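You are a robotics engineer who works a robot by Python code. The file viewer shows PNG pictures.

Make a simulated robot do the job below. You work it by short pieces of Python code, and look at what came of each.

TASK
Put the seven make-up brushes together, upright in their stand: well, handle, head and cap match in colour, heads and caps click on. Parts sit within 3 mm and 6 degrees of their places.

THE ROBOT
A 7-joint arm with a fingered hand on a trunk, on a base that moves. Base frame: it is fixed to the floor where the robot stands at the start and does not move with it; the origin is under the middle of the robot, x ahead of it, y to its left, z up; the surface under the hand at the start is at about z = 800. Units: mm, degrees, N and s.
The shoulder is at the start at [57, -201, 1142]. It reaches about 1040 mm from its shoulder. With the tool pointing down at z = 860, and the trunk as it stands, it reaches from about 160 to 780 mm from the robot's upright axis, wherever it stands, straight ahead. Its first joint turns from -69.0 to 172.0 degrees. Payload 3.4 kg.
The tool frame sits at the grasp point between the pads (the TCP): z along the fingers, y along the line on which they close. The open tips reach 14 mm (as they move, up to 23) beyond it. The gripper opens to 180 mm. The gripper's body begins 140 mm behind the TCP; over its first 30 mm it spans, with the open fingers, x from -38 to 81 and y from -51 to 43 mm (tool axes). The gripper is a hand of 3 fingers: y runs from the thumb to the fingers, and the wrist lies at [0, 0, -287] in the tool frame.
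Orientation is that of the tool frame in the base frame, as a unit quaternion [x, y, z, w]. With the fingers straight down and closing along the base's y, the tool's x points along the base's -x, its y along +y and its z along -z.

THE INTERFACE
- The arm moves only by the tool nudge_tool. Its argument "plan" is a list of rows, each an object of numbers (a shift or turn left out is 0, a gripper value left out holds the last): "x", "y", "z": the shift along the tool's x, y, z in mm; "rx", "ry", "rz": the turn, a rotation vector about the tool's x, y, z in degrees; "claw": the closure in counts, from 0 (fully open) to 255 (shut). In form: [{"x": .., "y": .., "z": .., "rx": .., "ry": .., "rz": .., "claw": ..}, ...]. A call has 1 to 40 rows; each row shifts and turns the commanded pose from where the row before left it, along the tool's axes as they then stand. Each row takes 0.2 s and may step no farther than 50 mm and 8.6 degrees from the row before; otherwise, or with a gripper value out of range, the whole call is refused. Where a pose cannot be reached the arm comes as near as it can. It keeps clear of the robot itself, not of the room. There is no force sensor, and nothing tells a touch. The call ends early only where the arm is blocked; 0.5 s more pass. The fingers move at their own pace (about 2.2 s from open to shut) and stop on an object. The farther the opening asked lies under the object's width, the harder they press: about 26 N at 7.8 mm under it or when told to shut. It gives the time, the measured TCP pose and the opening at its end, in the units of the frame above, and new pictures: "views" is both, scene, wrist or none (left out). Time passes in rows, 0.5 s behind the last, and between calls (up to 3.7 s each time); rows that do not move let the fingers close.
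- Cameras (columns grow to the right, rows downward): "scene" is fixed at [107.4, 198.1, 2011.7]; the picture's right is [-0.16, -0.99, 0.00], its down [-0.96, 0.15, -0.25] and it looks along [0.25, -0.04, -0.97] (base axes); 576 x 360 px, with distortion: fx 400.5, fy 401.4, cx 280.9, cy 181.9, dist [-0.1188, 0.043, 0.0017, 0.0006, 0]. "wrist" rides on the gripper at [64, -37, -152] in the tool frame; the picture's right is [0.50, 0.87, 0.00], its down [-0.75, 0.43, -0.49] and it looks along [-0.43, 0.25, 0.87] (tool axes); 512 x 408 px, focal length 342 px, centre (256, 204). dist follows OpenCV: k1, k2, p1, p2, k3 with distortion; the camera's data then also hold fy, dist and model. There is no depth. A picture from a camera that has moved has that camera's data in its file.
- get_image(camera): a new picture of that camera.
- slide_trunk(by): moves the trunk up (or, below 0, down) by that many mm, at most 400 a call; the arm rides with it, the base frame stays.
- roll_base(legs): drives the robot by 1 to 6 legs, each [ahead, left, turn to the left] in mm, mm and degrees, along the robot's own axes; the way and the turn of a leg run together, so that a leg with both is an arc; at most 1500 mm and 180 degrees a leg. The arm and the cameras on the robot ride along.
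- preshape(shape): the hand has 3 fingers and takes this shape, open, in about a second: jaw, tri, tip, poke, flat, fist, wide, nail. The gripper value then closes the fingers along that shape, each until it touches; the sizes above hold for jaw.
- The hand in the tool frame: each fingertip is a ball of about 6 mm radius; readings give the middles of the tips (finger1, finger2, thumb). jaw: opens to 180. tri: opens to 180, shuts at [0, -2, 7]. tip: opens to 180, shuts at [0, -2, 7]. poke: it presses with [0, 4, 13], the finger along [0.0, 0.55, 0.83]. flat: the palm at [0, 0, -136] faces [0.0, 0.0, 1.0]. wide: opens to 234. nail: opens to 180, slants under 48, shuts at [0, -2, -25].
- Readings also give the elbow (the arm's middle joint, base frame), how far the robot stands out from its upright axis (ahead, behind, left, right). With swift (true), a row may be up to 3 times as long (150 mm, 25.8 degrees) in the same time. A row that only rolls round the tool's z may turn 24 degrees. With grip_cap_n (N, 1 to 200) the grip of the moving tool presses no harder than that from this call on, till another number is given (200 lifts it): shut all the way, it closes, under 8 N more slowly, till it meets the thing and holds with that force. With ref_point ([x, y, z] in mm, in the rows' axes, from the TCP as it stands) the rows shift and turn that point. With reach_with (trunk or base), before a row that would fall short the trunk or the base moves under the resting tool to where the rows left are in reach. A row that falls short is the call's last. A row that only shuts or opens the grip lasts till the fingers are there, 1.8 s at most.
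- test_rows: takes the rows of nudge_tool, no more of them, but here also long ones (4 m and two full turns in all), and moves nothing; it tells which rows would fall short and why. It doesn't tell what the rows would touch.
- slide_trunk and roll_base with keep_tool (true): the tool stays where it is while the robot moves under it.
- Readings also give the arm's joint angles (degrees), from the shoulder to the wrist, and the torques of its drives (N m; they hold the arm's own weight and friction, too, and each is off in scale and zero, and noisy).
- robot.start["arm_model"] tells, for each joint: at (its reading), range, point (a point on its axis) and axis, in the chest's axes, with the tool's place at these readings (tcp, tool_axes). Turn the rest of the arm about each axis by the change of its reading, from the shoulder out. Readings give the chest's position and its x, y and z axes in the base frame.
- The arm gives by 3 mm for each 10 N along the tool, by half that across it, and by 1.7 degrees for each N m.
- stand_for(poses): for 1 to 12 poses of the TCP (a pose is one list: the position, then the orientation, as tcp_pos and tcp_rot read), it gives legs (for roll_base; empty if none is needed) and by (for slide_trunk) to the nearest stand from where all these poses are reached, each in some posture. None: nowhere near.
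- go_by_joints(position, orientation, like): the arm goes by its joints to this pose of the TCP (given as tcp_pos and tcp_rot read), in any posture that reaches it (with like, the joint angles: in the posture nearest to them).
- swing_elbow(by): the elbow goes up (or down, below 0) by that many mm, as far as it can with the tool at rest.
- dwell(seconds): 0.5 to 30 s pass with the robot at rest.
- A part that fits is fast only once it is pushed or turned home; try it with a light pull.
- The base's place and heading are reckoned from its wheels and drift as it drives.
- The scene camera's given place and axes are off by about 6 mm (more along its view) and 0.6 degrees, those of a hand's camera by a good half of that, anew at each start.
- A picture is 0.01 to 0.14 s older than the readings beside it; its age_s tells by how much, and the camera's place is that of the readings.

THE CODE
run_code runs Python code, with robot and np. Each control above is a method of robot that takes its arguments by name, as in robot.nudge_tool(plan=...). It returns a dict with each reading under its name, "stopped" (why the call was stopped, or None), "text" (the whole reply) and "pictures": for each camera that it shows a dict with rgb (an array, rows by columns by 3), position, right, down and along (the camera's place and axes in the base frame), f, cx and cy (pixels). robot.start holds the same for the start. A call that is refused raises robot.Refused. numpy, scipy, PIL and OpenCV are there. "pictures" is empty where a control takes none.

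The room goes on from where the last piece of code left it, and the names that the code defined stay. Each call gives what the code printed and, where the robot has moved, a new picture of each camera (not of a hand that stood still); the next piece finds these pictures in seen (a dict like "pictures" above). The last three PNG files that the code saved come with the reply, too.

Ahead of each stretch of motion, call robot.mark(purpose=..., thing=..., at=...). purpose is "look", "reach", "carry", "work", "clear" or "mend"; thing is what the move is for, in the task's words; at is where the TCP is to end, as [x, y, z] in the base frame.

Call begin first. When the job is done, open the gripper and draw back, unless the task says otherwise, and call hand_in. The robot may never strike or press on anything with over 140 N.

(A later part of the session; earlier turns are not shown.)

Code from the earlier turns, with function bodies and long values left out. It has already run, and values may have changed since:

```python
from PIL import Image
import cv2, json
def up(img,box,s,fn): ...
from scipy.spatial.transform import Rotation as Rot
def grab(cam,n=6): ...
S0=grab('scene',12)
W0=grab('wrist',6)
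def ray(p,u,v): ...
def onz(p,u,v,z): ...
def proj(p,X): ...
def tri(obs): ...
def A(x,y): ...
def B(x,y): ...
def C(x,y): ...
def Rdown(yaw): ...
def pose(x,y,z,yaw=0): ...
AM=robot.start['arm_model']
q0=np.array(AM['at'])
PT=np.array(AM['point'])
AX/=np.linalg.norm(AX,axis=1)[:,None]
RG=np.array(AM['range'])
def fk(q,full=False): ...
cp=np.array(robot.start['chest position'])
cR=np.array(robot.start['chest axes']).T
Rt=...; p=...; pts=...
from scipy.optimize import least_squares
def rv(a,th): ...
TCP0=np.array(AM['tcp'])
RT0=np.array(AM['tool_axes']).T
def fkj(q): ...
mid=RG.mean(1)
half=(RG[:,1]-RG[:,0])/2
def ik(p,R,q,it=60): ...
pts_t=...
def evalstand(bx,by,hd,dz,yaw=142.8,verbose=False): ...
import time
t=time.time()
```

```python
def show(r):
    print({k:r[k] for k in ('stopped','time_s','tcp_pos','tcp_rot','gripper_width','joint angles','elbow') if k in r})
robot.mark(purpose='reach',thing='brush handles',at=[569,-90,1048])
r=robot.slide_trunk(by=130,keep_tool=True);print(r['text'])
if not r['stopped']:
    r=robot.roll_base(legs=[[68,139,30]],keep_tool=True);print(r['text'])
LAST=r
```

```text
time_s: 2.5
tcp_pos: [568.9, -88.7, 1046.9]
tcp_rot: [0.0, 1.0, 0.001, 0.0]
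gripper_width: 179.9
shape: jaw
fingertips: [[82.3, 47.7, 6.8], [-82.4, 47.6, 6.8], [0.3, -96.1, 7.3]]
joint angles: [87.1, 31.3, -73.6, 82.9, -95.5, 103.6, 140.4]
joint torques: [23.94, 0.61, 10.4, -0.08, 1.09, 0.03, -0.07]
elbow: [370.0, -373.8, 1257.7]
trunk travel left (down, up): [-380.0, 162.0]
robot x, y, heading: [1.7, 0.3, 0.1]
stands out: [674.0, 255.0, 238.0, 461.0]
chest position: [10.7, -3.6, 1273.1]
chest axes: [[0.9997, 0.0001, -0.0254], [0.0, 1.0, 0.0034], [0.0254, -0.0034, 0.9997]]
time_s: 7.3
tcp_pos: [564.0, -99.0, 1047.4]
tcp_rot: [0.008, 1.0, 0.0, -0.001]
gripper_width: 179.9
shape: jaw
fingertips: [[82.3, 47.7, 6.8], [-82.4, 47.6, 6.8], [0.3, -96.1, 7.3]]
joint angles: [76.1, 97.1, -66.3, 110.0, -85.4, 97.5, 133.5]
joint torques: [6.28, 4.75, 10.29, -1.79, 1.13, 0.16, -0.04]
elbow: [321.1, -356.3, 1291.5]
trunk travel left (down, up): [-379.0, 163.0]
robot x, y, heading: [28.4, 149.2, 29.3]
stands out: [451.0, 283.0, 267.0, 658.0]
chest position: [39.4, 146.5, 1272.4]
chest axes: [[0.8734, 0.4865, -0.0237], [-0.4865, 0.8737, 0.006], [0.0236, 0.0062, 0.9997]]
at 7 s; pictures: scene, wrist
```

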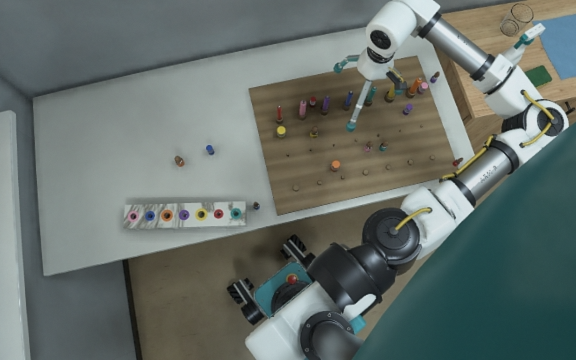

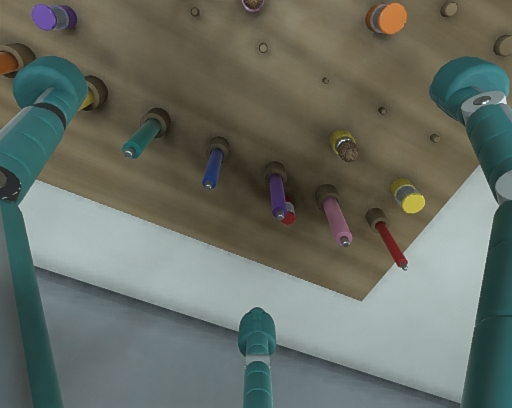

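```python
VIEWS={}
def snap(name,n=4):
    p=grab('wrist',n);p['tcp']=np.array(LAST['tcp_pos']);p['q']=np.array(LAST['tcp_rot']);p['tips']=np.array(LAST['fingertips']);p['w']=LAST['gripper_width'];VIEWS[name]=p;return p
snap('v0');S1=grab('scene',8)
CMD={'p':np.array(LAST['tcp_pos'],float),'R':Rot.from_quat(LAST['tcp_rot'])}
YAW=142.8
def curve(ps,rad=60):
    ps=[np.array(p,float) for p in ps];out=[ps[0]]
    for i in range(1,len(ps)-1):
        a,b,c=ps[i-1],ps[i],ps[i+1];la=np.linalg.norm(b-a);lc=np.linalg.norm(c-b)
        ra=rad[i-1] if hasattr(rad,'__len__') else rad
        r1=min(ra,la*(1 if i==1 else .5));r2=min(ra,lc*(1 if i==len(ps)-2 else .5))
        s=b+(a-b)*r1/la;e=b+(c-b)*r2/lc
        for t in np.linspace(0,1,16): out.append((1-t)**2*s+2*t*(1-t)*b+t*t*e)
    out.append(ps[-1]);return np.array(out)
def profile(n,ramp=2):
    w=np.array([min(1,(i+1)/(ramp+1),(n-i)/(ramp+1)) for i in range(n)]);return np.cumsum(w)/w.sum()
def poses_along(wps,R1=None,step=46,rad=60,start=None,ramp=2,rotspan=(0,1)):
    p0,R0=(CMD['p'],CMD['R']) if start is None else start
    if R1 is None: R1=R0
    c=curve([p0]+list(wps),rad);s=np.r_[0,np.cumsum(np.linalg.norm(np.diff(c,axis=0),axis=1))];L=s[-1]
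    rvv=(R0.inv()*R1).as_rotvec();ang=np.degrees(np.linalg.norm(rvv))
    n=1
    while True:
        f=profile(n,ramp);g=np.clip((f-rotspan[0])/(rotspan[1]-rotspan[0]),0,1)
        if np.diff(np.r_[0,f]).max()*L<=step and np.diff(np.r_[0,g]).max()*ang<=8.4: break
        n+=1
    return [(np.array([np.interp(a*L,s,c[:,k]) for k in range(3)]),R0*Rot.from_rotvec(rvv*b)) for a,b in zip(f,g)]
def torows(ps,claws=None):
    p,R=CMD['p'],CMD['R'];rows=[]
    for i,(p1,R1) in enumerate(ps):
        d=R.inv().apply(p1-p);w=(R.inv()*R1).as_rotvec(degrees=True)
        row={k:round(float(v),4) for k,v in zip(('x','y','z','rx','ry','rz'),np.r_[d,w])}
        if claws and i in claws: row['claw']=int(claws[i])
        rows.append(row);p,R=p1,R1
    return rows
LOG=[]
def run(ps,claws=None,quiet=False,**kw):
    global LAST
    rows=torows(ps,claws)
    r=robot.nudge_tool(plan=rows,**kw);LAST=r;LOG.append(r)
    CMD['p'],CMD['R']=ps[-1][0].copy(),ps[-1][1]
    e=np.array(r['tcp_pos'])-CMD['p'];er=(Rot.from_quat(r['tcp_rot'])*CMD['R'].inv()).as_rotvec(degrees=True)
    if not quiet: print('t',r['time_s'],'tcp',r['tcp_pos'],'err',e.round(1),'rot',[round(float(a),2) for a in er],'w',r['gripper_width'],'q',np.round(r['joint angles']).astype(int).tolist(),'STOP '+str(r['stopped']) if r['stopped'] else '')
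    if r['stopped']: print(r['text']); raise RuntimeError('stopped')
    return r
def cl(w): return int(round(255*(1-w/180)))
ps=poses_along([(620,112,1000)],Rdown(YAW))
print(len(ps),robot.test_rows(plan=torows(ps))['text'])
robot.mark(purpose='reach',thing='red handle',at=[620,112,905])
h=len(ps)//2
run(ps[:h],{0:cl(50)});snap('v1');print(LAST['fingertips'])
run(ps[h:]);snap('v2');print(LAST['text'])
up(VIEWS['v1']['rgb'],(0,0,512,408),3,'a.png');up(VIEWS['v2']['rgb'],(0,0,512,408),3,'b.png')
```

```text
20 every row is in reach
fingertips at the last pose, as now bent (base frame): [[655.0, 25.0, 996.0], [523.0, 125.0, 996.0], [676.0, 190.0, 996.0]]
t 9.9 tcp [590.8, 7.2, 1025.6] err [-1.2  0.7  1.9] rot [0.17, -0.24, 0.09] w 49.0 q [74, 80, -64, 107, -90, 99, 74] 
[[26.7, 14.3, 7.1], [-25.2, 15.5, 6.7], [0.1, -29.9, 6.9]]
t 13.3 tcp [618.5, 112.6, 1002.7] err [-1.5  0.6  2.7] rot [0.07, 0.22, 0.0] w 50.0 q [77, 64, -68, 98, -95, 100, 9] 
time_s: 13.3
tcp_pos: [618.5, 112.6, 1002.7]
tcp_rot: [0.948, -0.319, -0.002, 0.0]
gripper_width: 50.0
shape: jaw
fingertips: [[26.7, 15.5, 6.6], [-27.2, 16.3, 7.3], [0.8, -31.2, 6.8]]
joint angles: [77.1, 63.7, -67.9, 98.4, -95.0, 100.0, 9.3]
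joint torques: [17.89, 4.21, 10.79, 0.11, 1.34, 0.1, -0.03]
elbow: [480.2, -208.1, 1235.5]
joints allow a turn about the tool's z of: [160.0, -180.0]
trunk travel left (down, up): [-379.0, 163.0]
robot x, y, heading: [28.4, 149.1, 29.3]
stands out: [585.0, 282.0, 267.0, 618.0]
chest position: [40.3, 148.5, 1271.5]
chest axes: [[0.8734, 0.4863, -0.0254], [-0.4864, 0.8737, 0.0053], [0.0248, 0.0077, 0.9997]]
at 13 s; pictures: scene, wrist, a.png, b.png
```

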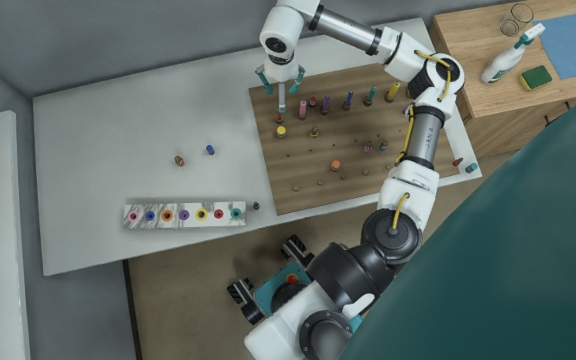

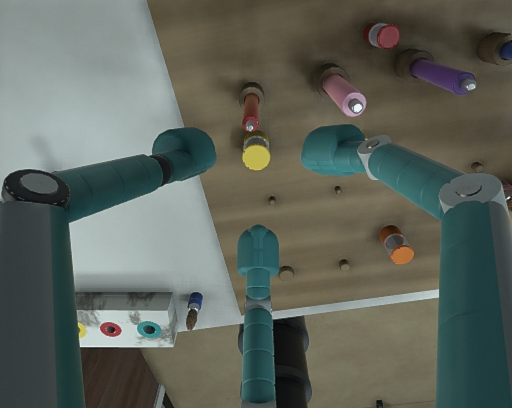

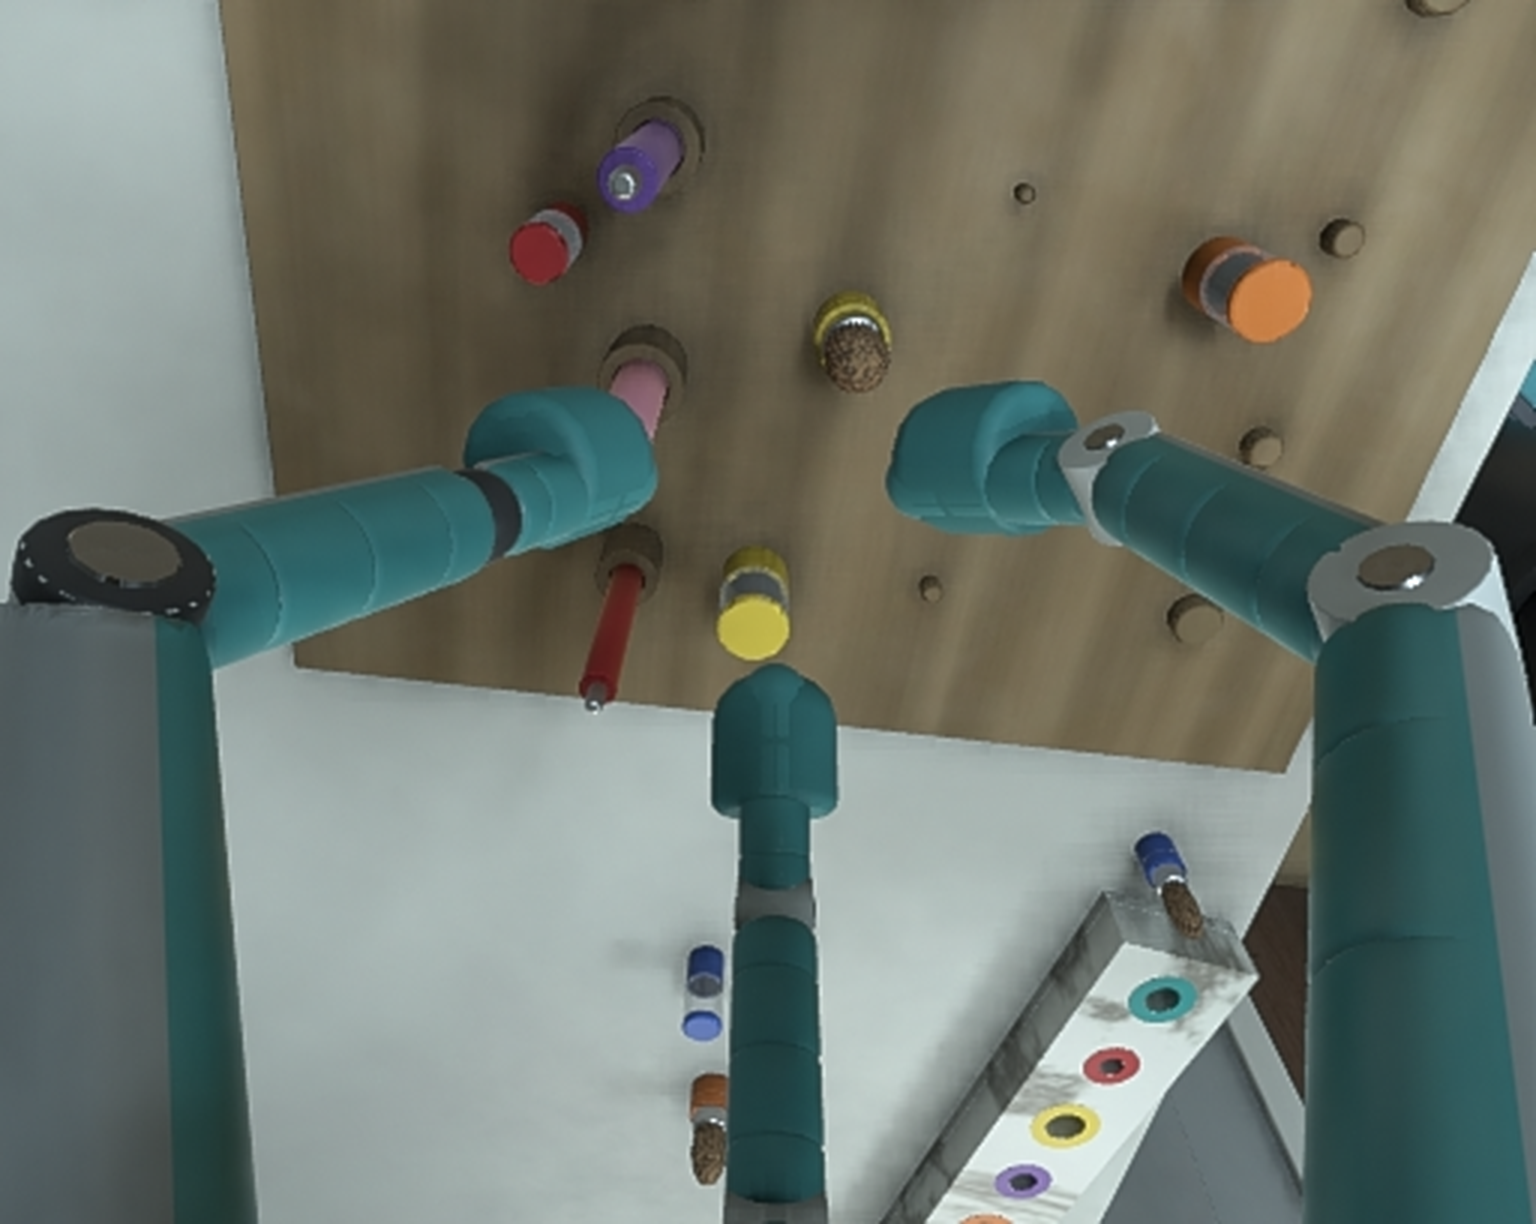

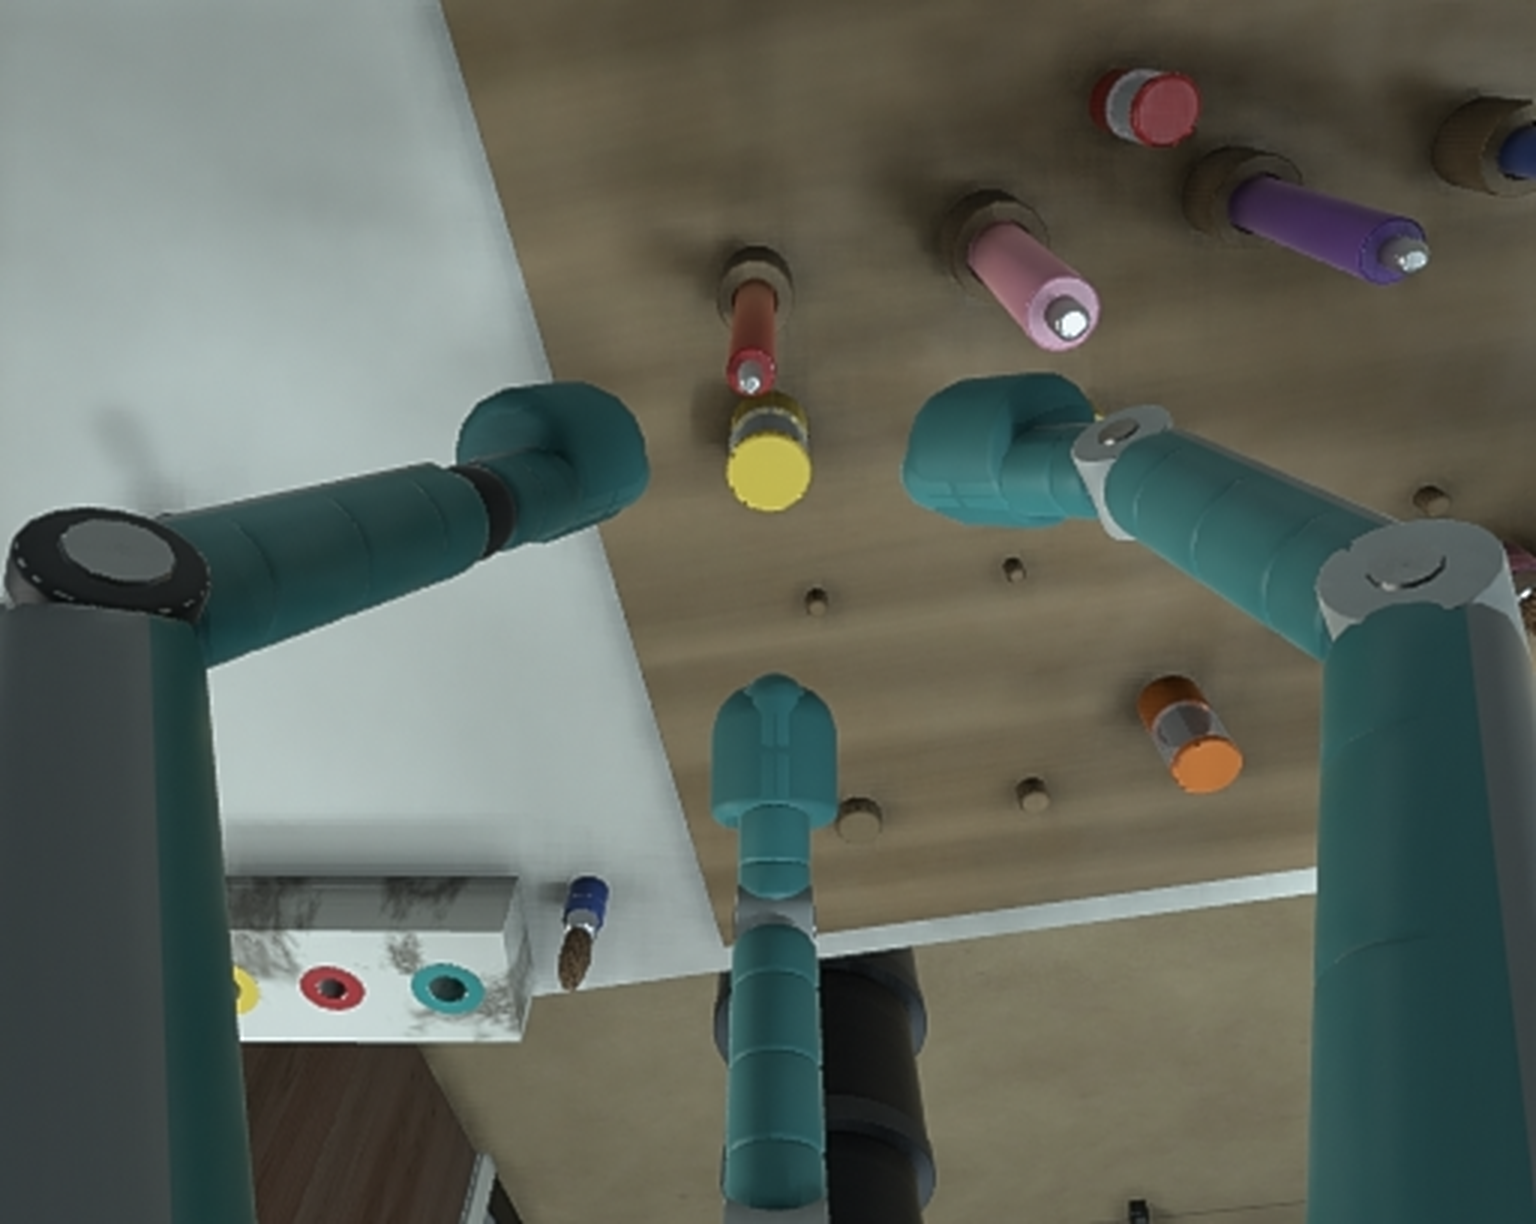

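```python
from scipy.ndimage import map_coordinates, gaussian_filter1d
from PIL import ImageDraw
np.set_printoptions(precision=2,suppress=True,linewidth=170)
def camR(p):
    M=np.array([p['right'],p['down'],p['along']]).T;U,_,Vt=np.linalg.svd(M);return U@Vt
for n,p in VIEWS.items():
    R=Rot.from_quat(p['q']).as_matrix();print(n,R.T@(p['position']-p['tcp']),(R.T@camR(p)).T.round(4).ravel().tolist())
def samp(img,uv):
    return np.stack([map_coordinates(img[...,k],[uv[...,1],uv[...,0]],order=3,mode='nearest') for k in range(3)],-1)
def edge_pts(p,uv,nrm,w=2.5,sig=0.35):
    # subpixel edge along normals; returns points and strengths
    t=np.arange(-w-1,w+1.001,0.125)
    pts=uv[:,None,:]+t[None,:,None]*nrm[:,None,:]
    c=samp(p['avg'],pts);g=gaussian_filter1d(c,sig/0.125,axis=1,order=1)/0.125
    m=np.linalg.norm(g,axis=2);m2=m*(np.abs(t)<=w)*np.exp(-(t/(2.0*w))**2)
    i=m2.argmax(1);out=[];st=[]
    for k,j in enumerate(i):
        a,b,cc=m[k,j-1:j+2];d=np.clip(0.5*(a-cc)/(a-2*b+cc-1e-9),-1,1)
        out.append(uv[k]+(t[j]+d*0.125)*nrm[k]);st.append(b)
    return np.array(out),np.array(st)
def backz(p,uv,z):
    uv=np.atleast_2d(uv)
    if 'dist' in p: return np.array([onz(p,u,v,z) for u,v in uv])
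    d=((uv[:,0]-p['cx'])/p['f'])[:,None]*p['right']+((uv[:,1]-p['cy'])/p['f'])[:,None]*p['down']+p['along']
    return p['position']+d*((z-p['position'][2])/d[:,2])[:,None]
def circ(c,r,th): return np.array(c)+r*np.stack([np.cos(th),np.sin(th),0*th],-1)
def fitcirc(p,c,r,ws=(2.5,1.5,1.2),th=None,fixr=False):
    c=np.array(c,float)
    if th is None: th=np.linspace(0,2*np.pi,48,endpoint=False)
    for w in ws:
        uv=proj(p,circ(c,r,th));tg=proj(p,circ(c,r,th+.01))-uv;tg/=np.linalg.norm(tg,axis=1)[:,None];nrm=tg[:,::-1]*[1,-1]
        e,st=edge_pts(p,uv,nrm,w);X=backz(p,e,c[2]);wt=np.sqrt(np.minimum(st/np.median(st),1.3))
        s=least_squares(lambda a:wt*(np.linalg.norm(X[:,:2]-a[:2],axis=1)-(r if fixr else a[2])),[c[0],c[1],r],loss='cauchy',f_scale=0.25)
        c[:2]=s.x[:2]
        if not fixr: r=s.x[2]
    return c,r,float(np.median(np.abs(s.fun))),e
def tiles(items,fn,size=300,cols=5):
    # items: (view, centre uv, half width px, list of polylines, label)
    rows=(len(items)+cols-1)//cols;out=Image.new('RGB',(size*min(cols,len(items)),size*rows))
    for i,(p,c,hw,pl,lab) in enumerate(items):
        s=size/(2*hw);M=np.array([[s,0,-s*(c[0]-hw)],[0,s,-s*(c[1]-hw)]])
        im=Image.fromarray(cv2.warpAffine(p['rgb'],M,(size,size),flags=cv2.INTER_CUBIC));d=ImageDraw.Draw(im)
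        for l in pl:
            l=np.atleast_2d(l)*s+M[:,2]
            for x,y in l: d.ellipse([x-1,y-1,x+1,y+1],fill=(0,255,0))
        d.text((3,3),lab,fill=(255,255,255));out.paste(im,((i%cols)*size,(i//cols)*size))
    out.save(fn)
def C(x,y): return (x/3-.5,y/3-.5)
clicks={ # name:(z,r,{view:click in 3x picture})
'ycap':(852,13,{'v0':(1239,609),'v1':(753,627),'v2':(769,471)}),
'ocap':(852,14,{'v0':(1178,55),'v1':(1270,300),'v2':(1207,765)}),
'rcap':(850,9.5,{'v1':(539,251),'v2':(1164,110)}),
'peg1':(808,3.5,{'v0':(1309,417),'v1':(932,590),'v2':(817,604)}),
'peg2':(808,3.2,{'v0':(1149,333),'v2':(1017,571)}),
'peg3':(808,2.7,{'v0':(979,243),'v1':(1025,193),}),
'Peg1':(808,9,{'v1':(1200,622),'v2':(859,822)}),
'Peg2':(808,7,{'v0':(1352,28),'v1':(1265,449),'v2':(1035,798)}),
'Peg3':(808,5.5,{'v1':(1348,239),}),
'tealring':(845,17,{'v1':(1162,999),'v2':(447,989)}),
'redring':(845,15,{'v1':(1112,1066),'v2':(332,989)}),
}
items=[];OBS=[]
for n,(z,r,cs) in clicks.items():
    for v,xy in cs.items():
        p=VIEWS[v];c=onz(p,*C(*xy),z);c,r1,res,e=fitcirc(p,c,r);uv=proj(p,c)[0]
        print(n,v,c,round(r1,2),round(res,2),uv);items.append((p,uv,22,[e],n+v));OBS.append((n,v,uv))
tiles(items,'a.png',250,6)
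```

```text
v0 [  63.31  -37.32 -151.57] [0.5021, 0.8648, -0.0017, -0.7529, 0.4361, -0.4929, -0.4255, 0.2488, 0.8701]
v1 [  63.1   -38.7  -150.02] [0.5002, 0.8659, -0.0027, -0.7541, 0.4341, -0.4928, -0.4256, 0.2486, 0.8701]
v2 [  63.92  -38.21 -152.89] [0.4995, 0.8663, 0.0033, -0.7534, 0.4363, -0.492, -0.4277, 0.2433, 0.8706]
ycap v0 [580.79 120.8  852.  ] 13.04 0.15 [413.27 203.3 ]
ycap v1 [575.89 122.9  852.  ] 13.01 0.19 [250.66 209.31]
ycap v2 [572.27 120.97 852.  ] 12.98 0.18 [255.8  157.22]
ocap v0 [445.45 -25.35 852.  ] 12.17 0.16 [392.44  18.39]
ocap v1 [440.61 -23.18 852.  ] 12.15 0.18 [422.97 100.33]
ocap v2 [436.35 -26.13 852.  ] 12.22 0.16 [402.19 255.24]
rcap v1 [664.15   6.19 850.  ] 9.15 0.12 [179.23  84.12]
rcap v2 [661.3    3.35 850.  ] 8.83 0.19 [387.36  36.02]
peg1 v0 [510.51 117.33 808.  ] 3.39 0.16 [436.64 138.84]
peg1 v1 [503.21 117.96 808.  ] 3.03 0.16 [310.35 197.47]
peg1 v2 [496.96 111.68 808.  ] 2.96 0.08 [272.03 202.13]
peg2 v0 [515.8   40.94 808.  ] 2.33 0.04 [383.41 111.25]
peg2 v2 [506.16  36.56 808.  ] 3.33 0.16 [336.92 188.02]
peg3 v0 [520.27 -36.43 808.  ] 3.72 0.23 [325.25  80.11]
peg3 v1 [514.54 -35.27 808.  ] 3.07 0.14 [340.53  63.71]
Peg1 v1 [390.61 109.95 808.  ] 9.89 0.24 [399.7  207.22]
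Peg1 v2 [382.88 104.72 808.  ] 9.73 0.22 [286.08 275.87]
Peg2 v0 [403.8  33.9 808. ] 5.66 0.1 [450.76   9.08]
Peg2 v1 [396.02  34.56 808.  ] 5.57 0.13 [421.5 150. ]
Peg2 v2 [388.82  27.57 808.  ] 5.45 0.08 [344.73 266.88]
Peg3 v1 [400.13 -41.78 808.  ] 5.17 0.14 [449.54  79.98]
tealring v1 [348.86 289.22 845.  ] 15.99 0.16 [386.89 332.84]
tealring v2 [346.03 292.42 845.  ] 16.05 0.2 [148.79 329.24]
redring v1 [355.41 339.17 845.  ] 13.88 0.16 [370.01 354.83]
redring v2 [352.48 343.05 845.  ] 13.94 0.16 [110.26 329.1 ]
at 13 s; pictures: a.png
```

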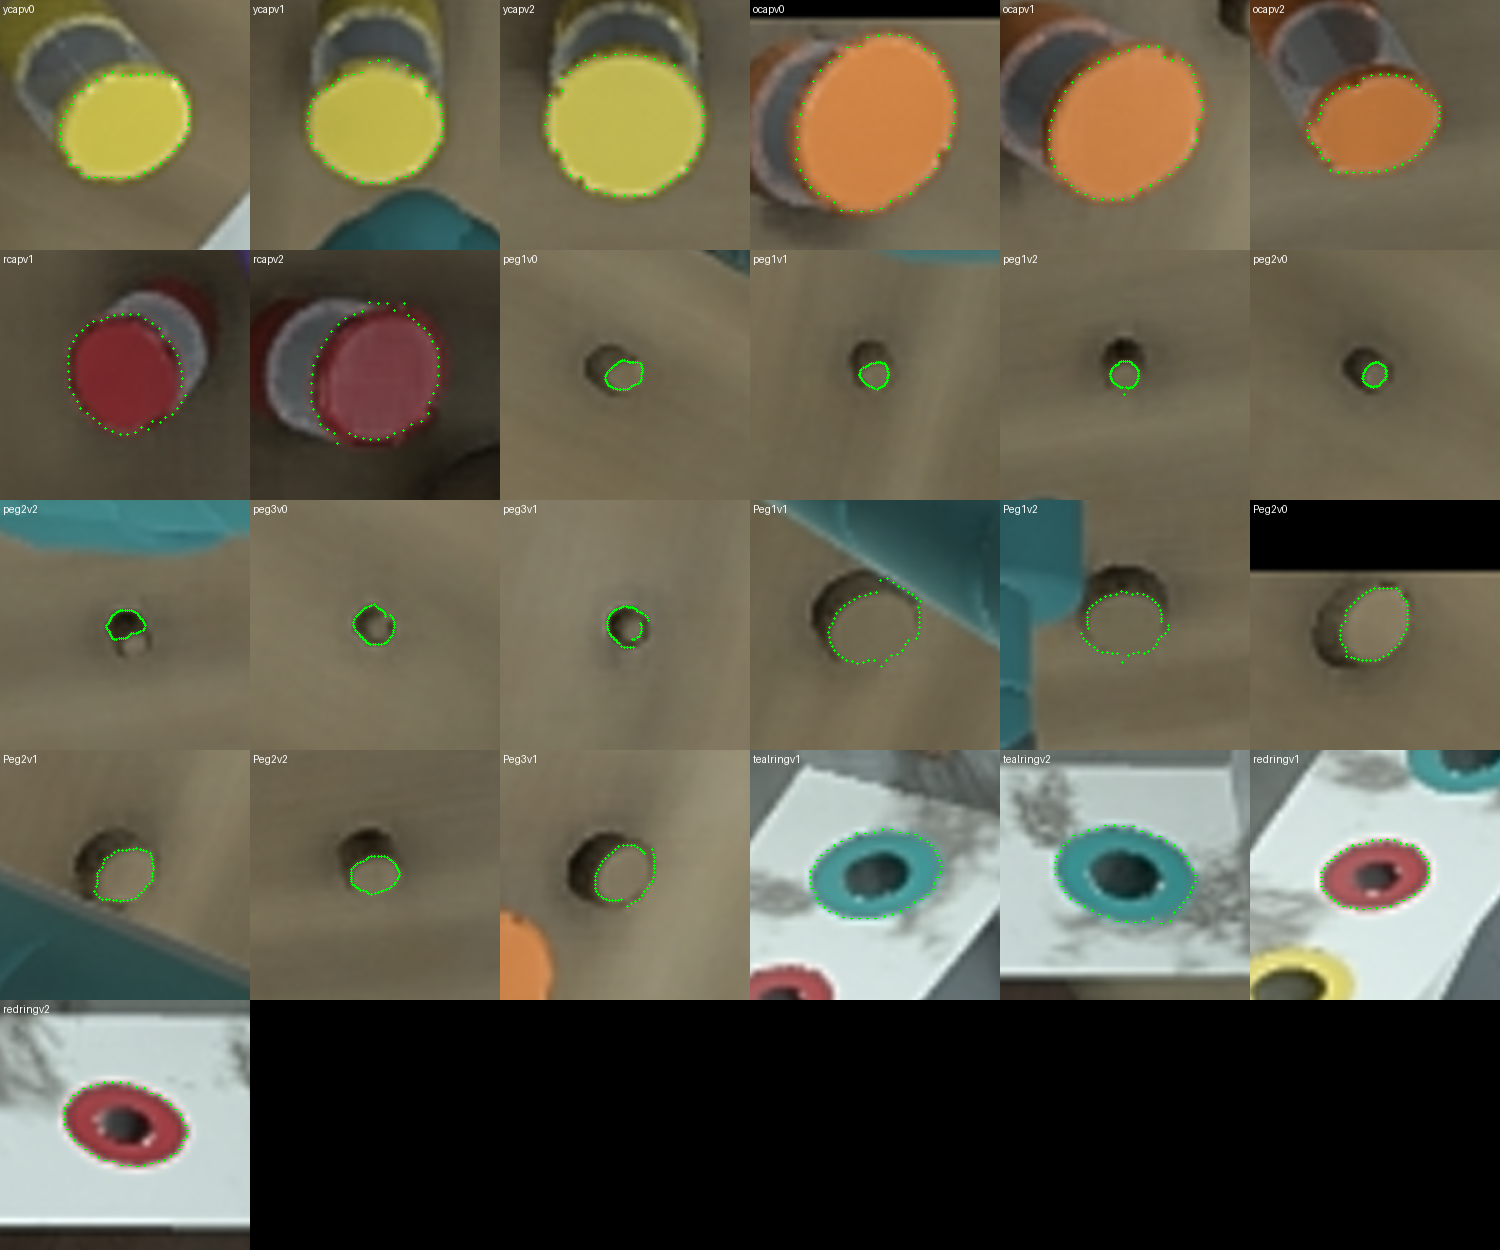

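```python
for i in range(3):
    r=robot.get_image(camera='wrist');print(r.keys());print(r['text']);print({k:v for k,v in r['pictures']['wrist'].items() if k!='rgb'})
print(VIEWS['v2']['position'],seen['wrist']['position'],seen['wrist']['along'].tolist(),VIEWS['v2']['along'].tolist())
p=robot.start['pictures']['wrist'];R=Rot.from_quat(robot.start['tcp_rot']).as_matrix();print(R.T@(p['position']-robot.start['tcp_pos']),(R.T@camR(p)).T.round(4).ravel().tolist())
print([m for m in dir(robot) if not m.startswith('_')])
```

```text
dict_keys(['stopped', 'text', 'taken', 'pictures'])
taken
{'position': array([ 693.1,  104.2, 1155.3]), 'right': array([-0.13, -0.99, -0.  ]), 'down': array([-0.86,  0.11,  0.5 ]), 'along': array([-0.49,  0.07, -0.87]), 'f': 342.0, 'cx': 256.0, 'cy': 204.0, 'age_s': 0.053}
dict_keys(['stopped', 'text', 'taken', 'pictures'])
taken
{'position': array([ 693.1,  104.2, 1155.3]), 'right': array([-0.13, -0.99, -0.  ]), 'down': array([-0.86,  0.11,  0.5 ]), 'along': array([-0.49,  0.07, -0.87]), 'f': 342.0, 'cx': 256.0, 'cy': 204.0, 'age_s': 0.053}
dict_keys(['stopped', 'text', 'taken', 'pictures'])
taken
{'position': array([ 693.1,  104.2, 1155.3]), 'right': array([-0.13, -0.99, -0.  ]), 'down': array([-0.86,  0.11,  0.5 ]), 'along': array([-0.49,  0.07, -0.87]), 'f': 342.0, 'cx': 256.0, 'cy': 204.0, 'age_s': 0.053}
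[ 693.1  104.2 1155.3] [ 693.1  104.2 1155.3] [-0.4911, 0.0658, -0.8686] [-0.4911, 0.0658, -0.8686]
[  63.9  -34.8 -152.6] [0.499, 0.8666, -0.0008, -0.755, 0.4343, -0.4913, -0.4254, 0.2457, 0.871]
['Refused', 'start']
at 13 s; pictures: none, as the robot has not moved
```

```python
v0,v1,v2=VIEWS['v0'],VIEWS['v1'],VIEWS['v2']
tiles([(v2,(251,107),32,[],'red'),(v2,(340,90),40,[],'pink'),(v2,(435,72),48,[],'purple'),(v1,(207,205),38,[],'red v1'),(v0,(387,238),38,[],'red v0'),(v0,(333,214),38,[],'pink v0'),(v2,(193,311),24,[],'bhead'),(v1,(390,294),24,[],'bhead'),(v1,(236,376),24,[],'ohead'),(v1,(234,330),20,[],'bcap'),(v2,(258,250),35,[],'finger2'),(v2,(330,150),42,[],'finger1')],'a.png',400,4)
```

```text
at 13 s; pictures: a.png
```

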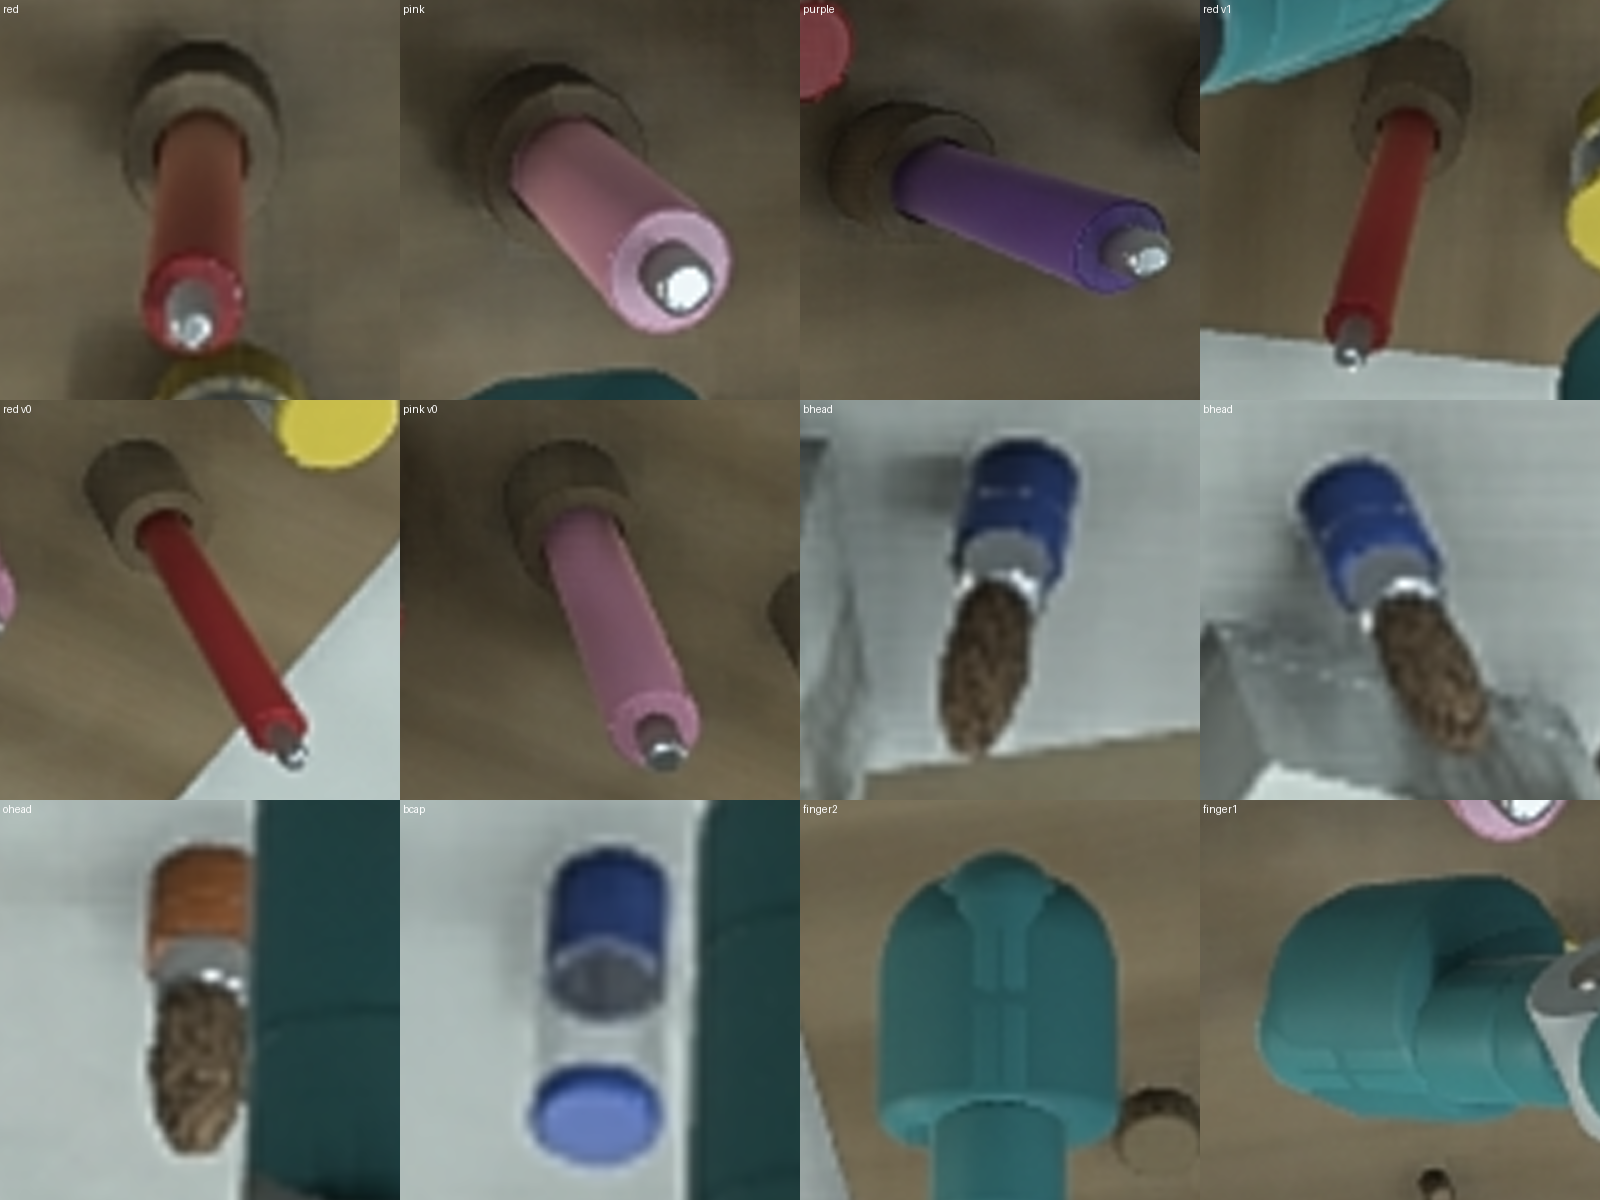

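```python
MP0=np.array([64.05,-37.0,-152.0])
_r=np.array([.5,np.sqrt(.75),0]);_s=0.4915;_a=np.array([-_s*np.sqrt(.75),_s*.5,np.sqrt(1-_s*_s)]);MR0=np.array([_r,np.cross(_a,_r),_a]).T
def toolprior(p):
    Rc=Rot.from_matrix(camR(p)@MR0.T);Rq=Rot.from_quat(p['q'])
    R=Rc*Rot.from_rotvec(0.5*(Rc.inv()*Rq).as_rotvec())
    t=0.5*(p['tcp']+p['position']-Rc.apply(MP0));return t,R.as_matrix()
def rvm(w):
    th=np.linalg.norm(w);return np.eye(3) if th<1e-12 else rv(w/th,th)
class Model:
    def __init__(s): s.x={};s.pr={};s.F=[]
    def add(s,k,v,sig=None,mean=None):
        s.x[k]=np.atleast_1d(np.array(v,float))
        if sig is not None: s.pr[k]=(s.x[k].copy() if mean is None else np.atleast_1d(np.array(mean,float)),np.broadcast_to(np.array(sig,float),s.x[k].shape).copy())
M=Model();M.add('mount',np.zeros(6),[3,3,3,.35,.35,.35])
def addview(v):
    p=VIEWS[v];p['T']=toolprior(p);M.add('V'+v,np.zeros(6),[.75,.75,.75,.1,.1,.1])
def toolpose(v,x=None):
    x=x or M.x;t,R=VIEWS[v]['T'];d=x['V'+v];return t+d[:3],rvm(np.radians(d[3:]))@R
def cam(v,x=None,tool=False):
    x=x or M.x;p=VIEWS[v];m=x['mount']
    t,R=(np.zeros(3),np.eye(3)) if tool else toolpose(v,x)
    Rc=R@MR0@rvm(np.radians(m[3:]));pos=t+R@(MP0+MR0@m[:3])
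    return dict(position=pos,right=Rc[:,0],down=Rc[:,1],along=Rc[:,2],f=342.,cx=CX,cy=CY,rgb=p['rgb'],avg=p['avg'])
CX,CY=256.,204.
def arc(c,r,cp_,a0,a1,n=None,ax=None):
    # angles from the far side (0 = away from the camera)
    c=np.asarray(c,float);ax=np.array([0,0,1.]) if ax is None else ax/np.linalg.norm(ax)
    e1=c-cp_;e1=e1-ax*(e1@ax);e1/=np.linalg.norm(e1);e2=np.cross(ax,e1)
    th=np.radians(np.linspace(a0,a1,n or max(3,int(abs(a1-a0)/10))))[:,None]
    return c+r*(np.cos(th)*e1+np.sin(th)*e2),-np.sin(th)*e1+np.cos(th)*e2
def sides(c0,r0,c1,r1,cp_,f0=0.,f1=1.,n=12,which=(1,-1)):
    c0=np.asarray(c0,float);c1=np.asarray(c1,float);L=np.linalg.norm(c1-c0);ax=(c1-c0)/L
    e1=cp_-c0;h=e1@ax;e1=e1-ax*h;D=np.linalg.norm(e1);e1/=D;e2=np.cross(ax,e1)
    cs=np.clip((r0+(r1-r0)*h/L)/D,-.99,.99);sn=np.sqrt(1-cs*cs);f=np.linspace(f0,f1,n)[:,None];X=[];T=[]
    for sg in which:
        d=cs*e1+sg*sn*e2;a=c0+r0*d;b=c1+r1*d;X.append(a+f*(b-a));T.append(np.tile((b-a)/L,(n,1)))
    return np.vstack(X),np.vstack(T)
def seg(a,b,f0,f1,n=15):
    a=np.asarray(a,float);b=np.asarray(b,float);f=np.linspace(f0,f1,n)[:,None];return a+f*(b-a),np.tile((b-a)/np.linalg.norm(b-a),(n,1))
def cat(*l): return np.vstack([a[0] for a in l]),np.vstack([a[1] for a in l])
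def feat(name,v,keys,fn,wt=1.,tool=False,minst=3):
    f=dict(name=name,v=v,keys=keys,fn=fn,wt=wt,tool=tool,minst=minst);M.F=[g for g in M.F if not(g['name']==name and g['v']==v)]+[f];return f
def measure(f,w):
    c=cam(f['v'],tool=f['tool']);X,T=f['fn'](M.x,c['position']);uv=proj(c,X);tg=proj(c,X+.05*T)-uv;tg/=np.linalg.norm(tg,axis=1)[:,None]
    n=tg[:,::-1]*[1,-1];e,st=edge_pts(c,uv,n,w)
    ok=(uv[:,0]>2)&(uv[:,0]<509)&(uv[:,1]>2)&(uv[:,1]<405)&(st>f['minst'])
    mk=VIEWS[f['v']].get('mask')
    if mk is not None and not f.get('nomask'): ok&=~mk[np.clip(uv[:,1].round().astype(int),0,407),np.clip(uv[:,0].round().astype(int),0,511)]
    f['e'],f['n'],f['w']=e,n,ok*np.sqrt(np.minimum(st/20,1))*f['wt']
def fres(f,x):
    c=cam(f['v'],x,f['tool']);X,T=f['fn'](x,c['position']);return ((proj(c,X)-f['e'])*f['n']).sum(1)
def solve(F,free,ws=(2.5,1.5,1.2),its=3,cov=False,spx=0.6):
    idx={};n=0
    for k in free: idx[k]=slice(n,n+len(M.x[k]));n+=len(M.x[k])
    for w in ws:
        if w:
            for f in F: measure(f,w)
        for it in range(its):
            H=np.eye(n)*1e-6;g=np.zeros(n)
            for f in F:
                r=fres(f,M.x);ks=[k for k in list(f['keys'])+['mount']+([] if f['tool'] else ['V'+f['v']]) if k in idx]
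                if not ks: continue
                cols=[];J=[]
                for k in ks:
                    for j in range(len(M.x[k])):
                        M.x[k][j]+=1e-3;J.append((fres(f,M.x)-r)/1e-3);M.x[k][j]-=1e-3;cols.append(idx[k].start+j)
                J=np.array(J).T;W=f['w']**2/spx**2/(1+(r/(0.4*max(w or 1.2,1.2)))**2)
                H[np.ix_(cols,cols)]+=J.T@(W[:,None]*J);g[cols]+=J.T@(W*r)
            for k in free:
                if k in M.pr:
                    m,sg=M.pr[k];ii=np.arange(n)[idx[k]];H[ii,ii]+=1/sg**2;g[ii]+=(M.x[k]-m)/sg**2
            d=-np.linalg.solve(H,g)
            for k in free: M.x[k]+=d[idx[k]]
    Cv=np.sqrt(np.diag(np.linalg.inv(H)));return {k:Cv[idx[k]] for k in free}
def rms(f):
    r=fres(f,M.x)[f['w']>0];return round(float(np.median(np.abs(r))),2) if len(r) else None
def viewF(F,fn,size=300,cols=5,pad=8):
    it=[]
    for f in F:
        c=cam(f['v'],tool=f['tool']);uv=proj(c,f['fn'](M.x,c['position'])[0]);lo,hi=uv.min(0),uv.max(0)
        it.append((c,(lo+hi)/2,(hi-lo).max()/2+pad,[uv],f"{f['name']} {f['v']} {rms(f) if 'e' in f else ''}"))
    tiles(it,fn,size,cols)
for v in VIEWS: addview(v)
# first a point fit, to start the edge fit
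PO=[o for o in OBS if o[0] in('ycap','ocap','rcap','peg1','Peg1','Peg2','tealring','redring')]
def T4(i,c,hw,x,y): return (c[0]-hw+(x-400*(i%4))*hw/200,c[1]-hw+(y-400*(i//4))*hw/200)
PO+=[('redtop','v2',T4(0,(251,107),32,194,301)),('redtop','v1',T4(3,(207,205),38,1358,325)),('redtop','v0',T4(4,(387,238),38,280,731)),
 ('pinktop','v2',T4(1,(340,90),40,669,270)),('pinktop','v0',T4(5,(333,214),38,655,730)),('purpletop','v2',T4(2,(435,72),48,1122,247)),('purpletop','v1',C(627,178)),
 ('c1','v0',(361.5,300.3)),('c1','v1',C(296,667)),('c2','v1',C(1286,772)),('c2','v2',C(724,945))]
names=sorted({o[0] for o in PO})
X0=np.array([tri([(cam(v),*uv) for n,v,uv in PO if n==k])[0] for k in names])
def rs(a):
    x={'mount':a[:6],**{'V'+v:a[6+6*i:12+6*i] for i,v in enumerate(VIEWS)}};X=a[24:].reshape(-1,3)
    return np.r_[np.concatenate([(proj(cam(v,x),X[names.index(n)])[0]-uv)/.4 for n,v,uv in PO]),a[:6]/M.pr['mount'][1],a[6:24]/np.tile(M.pr['Vv0'][1],3)]
s=least_squares(rs,np.r_[np.zeros(24),X0.ravel()],loss='soft_l1');sd=np.sqrt(np.diag(np.linalg.inv(s.jac.T@s.jac)))
print(s.x[:24].reshape(-1,6),sd[:6]);PX=dict(zip(names,s.x[24:].reshape(-1,3)))
for k in names: print(k,PX[k],sd[24:].reshape(-1,3)[names.index(k)])
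print((s.fun[:2*len(PO)]*.4).round(1))
M.x['mount']=s.x[:6].copy()
for i,v in enumerate(VIEWS): M.x['V'+v]=s.x[6+6*i:12+6*i].copy()
```

```text
[[-0.52 -3.7  -1.43  0.05  0.11 -0.02]
 [-0.27  0.1  -0.14  0.01  0.01  0.02]
 [ 0.39 -0.01  0.43  0.01 -0.01 -0.  ]
 [-0.1  -0.09 -0.25 -0.01  0.   -0.01]] [1.5  2.72 3.35 0.16 0.19 0.28]
Peg1 [394.74 102.4  815.01] [2.39 1.55 6.62]
Peg2 [401.51  27.64 816.89] [1.97 1.05 6.38]
c1 [763.4  206.36 799.35] [4.19 4.86 8.77]
c2 [319.73 173.32 804.31] [3.55 2.57 6.86]
ocap [441.02 -27.69 851.95] [1.51 1.07 5.99]
peg1 [505.82 109.63 815.85] [1.02 1.33 6.47]
pinktop [630.29  42.28 908.3 ] [1.23 0.83 5.55]
purpletop [635.17 -32.57 908.87] [1.35 1.18 5.49]
rcap [665.17   1.98 849.84] [1.67 1.06 6.11]
redring [348.41 346.19 835.69] [3.69 4.76 6.6 ]
redtop [625.51 117.11 907.53] [1.31 1.41 5.58]
tealring [342.1  294.31 836.12] [3.54 4.03 6.52]
ycap [576.28 119.12 851.06] [0.95 1.4  6.13]
[ 0.2  0.1  0.1 -0.1  0.  -0.1  0.  -0.  -0.  -0.   0.   0.  -0.2 -0.1 -0.1  0.1 -0.1  0.1  0.1 -0.1 -0.1  0.1  0.2  0.2  0.1 -0.3 -0.  -0.  -0.   0.   0.   0.   0.
  0.   0.  -0.   0.   0.1  0.  -0.1  0.   0.  -0.1  0.2 -0.2 -0.2  0.  -0.   0.1 -0.   0.  -0.   0.   0.   0.1  0.  -0.  -0.1 -0.1 -0.2 -0.1  0.2]
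at 13 s; pictures: none, as the robot has not moved
```

```python
def hfn(k,parts=('top','sides'),f1=.97,L=75,which=(1,-1),f0=0.03):
    def fn(x,cp_):
        t=x[k+'.p'];ax=np.r_[x[k+'.a']/100,1];r1,r0=x[k+'.r'];o=[]
        if 'top' in parts: o+= [arc(t,r1,cp_,-100,-45,5,ax),arc(t,r1,cp_,45,100,5,ax)]
        if 'near' in parts: o.append(arc(t,r1,cp_,110,250,10,ax))
        if 'far' in parts: o.append(arc(t,r1,cp_,-35,35,6,ax))
        if 'sides' in parts: o.append(sides(t,r1,t-ax*L,r1+(r0-r1)*L/75,cp_,f0,f1,14,which))
        return cat(*o)
    return fn
def addhandle(k,p,r):
    M.add(k+'.p',p,[20,20,20]);M.add(k+'.a',[0,0],2.0);M.add(k+'.r',[r,r],3)
def hkeys(k): return [k+'.p',k+'.a',k+'.r']
addhandle('Hred',PX['redtop'],5.7);addhandle('Hpink',PX['pinktop'],8.3);addhandle('Hpurple',PX['purpletop'],7.5)
for v in('v0','v1','v2'): feat('Hred',v,hkeys('Hred'),hfn('Hred'))
for v in('v0','v2'): feat('Hpink',v,hkeys('Hpink'),hfn('Hpink',('top','sides','near','far') if v=='v2' else ('top','sides','near')))
for v in('v0','v1','v2'): feat('Hpurple',v,hkeys('Hpurple'),hfn('Hpurple',('top','sides','far') if v=='v1' else ('top','sides')))
def cfn(k,a0=-180,a1=170,ri=0):
    return lambda x,cp_: arc(x[k+'.p'],x[k+'.r'][ri],cp_,a0,a1)
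for k,r,vs,a in [('ycap',13,('v0','v1','v2'),95),('ocap',12.2,('v0','v1','v2'),95),('rcap',9,('v1','v2'),95),('tealring',16,('v1','v2'),175),('redring',14,('v1','v2'),175),('Peg2',5.5,('v0','v1','v2'),175)]:
    M.add(k+'.p',PX[k],20);M.add(k+'.r',[r],3)
    for v in vs: feat(k,v,[k+'.p',k+'.r'],cfn(k,-a,a))
M.add('board',np.r_[PX['c1'][:2],PX['c2'][:2],802,94.3,94.3],20)
def bfn(spec):
    def fn(x,cp_):
        b=x['board'];c1=np.r_[b[:2],b[4]];c2=np.r_[b[2:4],b[4]];o=[]
        for e,f0,f1 in spec:
            if e=='left': o.append(seg(c1,c2,f0,f1))
            if e=='far': o.append(seg(c1,c1-600*np.array([np.cos(np.radians(b[5])),np.sin(np.radians(b[5])),0]),f0,f1))
            if e=='near': o.append(seg(c2,c2-600*np.array([np.cos(np.radians(b[6])),np.sin(np.radians(b[6])),0]),f0,f1))
        return cat(*o)
    return fn
feat('board','v0',['board'],bfn([('left',.02,.5),('far',.02,.75)]))
feat('board','v1',['board'],bfn([('left',.02,.38),('left',.58,.97),('far',.01,.08),('far',.2,.45)]))
feat('board','v2',['board'],bfn([('left',.17,.36),('left',.52,.96)]))
def ballfn(v,i,a=50):
    def fn(x,cp_):
        c=VIEWS[v]['tips'][i];d=c-cp_;D=np.linalg.norm(d);d/=D;e1=np.array([0,0,1.])-d*d[2];e1/=np.linalg.norm(e1);e2=np.cross(d,e1)
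        th=np.radians(np.linspace(-a,a,11))[:,None];return c+x['ball'][0]*(np.cos(th)*e1+np.sin(th)*e2),-np.sin(th)*e1+np.cos(th)*e2
    return fn
M.add('ball',[6.],.3)
for v in('v0','v1','v2'): feat('ball',v,['ball'],ballfn(v,1),wt=.6,tool=True)
sd=solve(M.F,list(M.x),ws=(3,2,1.5,1.2))
for k in M.x: print(k,M.x[k],sd[k])
viewF(M.F,'a.png',260,6)
```

```text
mount [-1.18 -3.45 -0.69  0.04  0.23 -0.09] [0.65 0.49 0.97 0.1  0.14 0.22]
Vv0 [-0.61  0.44 -0.11 -0.   -0.03  0.06] [0.65 0.64 0.52 0.09 0.09 0.07]
Vv1 [ 0.5  -0.21  0.09  0.    0.03  0.01] [0.48 0.51 0.49 0.08 0.08 0.07]
Vv2 [ 0.12 -0.22  0.01 -0.   -0.01 -0.04] [0.61 0.66 0.52 0.09 0.09 0.07]
Hred.p [625.39 117.48 907.95] [0.63 0.83 1.38]
Hred.a [0.02 0.25] [0.39 0.39]
Hred.r [5.68 5.53] [0.1  0.15]
Hpink.p [629.65  42.46 907.69] [0.54 0.66 1.28]
Hpink.a [-0.82 -0.21] [0.92 0.96]
Hpink.r [8.52 8.96] [0.08 0.15]
Hpurple.p [634.87 -31.99 908.13] [0.65 0.65 1.36]
Hpurple.a [-0.27 -0.23] [0.52 0.7 ]
Hpurple.r [7.37 7.31] [0.09 0.12]
ycap.p [576.08 119.16 851.22] [0.66 0.78 1.62]
ycap.r [12.96] [0.19]
ocap.p [441.41 -27.76 852.54] [0.86 0.79 1.63]
ocap.r [12.01] [0.16]
rcap.p [664.91   2.57 854.53] [0.68 0.75 1.63]
rcap.r [7.66] [0.16]
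tealring.p [341.45 294.02 835.67] [2.12 1.79 2.02]
tealring.r [16.36] [0.16]
redring.p [347.83 345.69 835.42] [2.29 2.08 2.1 ]
redring.r [14.23] [0.15]
Peg2.p [401.7   27.47 817.15] [1.07 0.86 1.81]
Peg2.r [5.47] [0.07]
board [759.75 201.12 319.76 172.42 806.98  93.77  94.3 ] [ 1.23  1.59 19.95  1.87  1.92  0.27 20.  ]
ball [6.09] [0.28]
at 13 s; pictures: a.png
```

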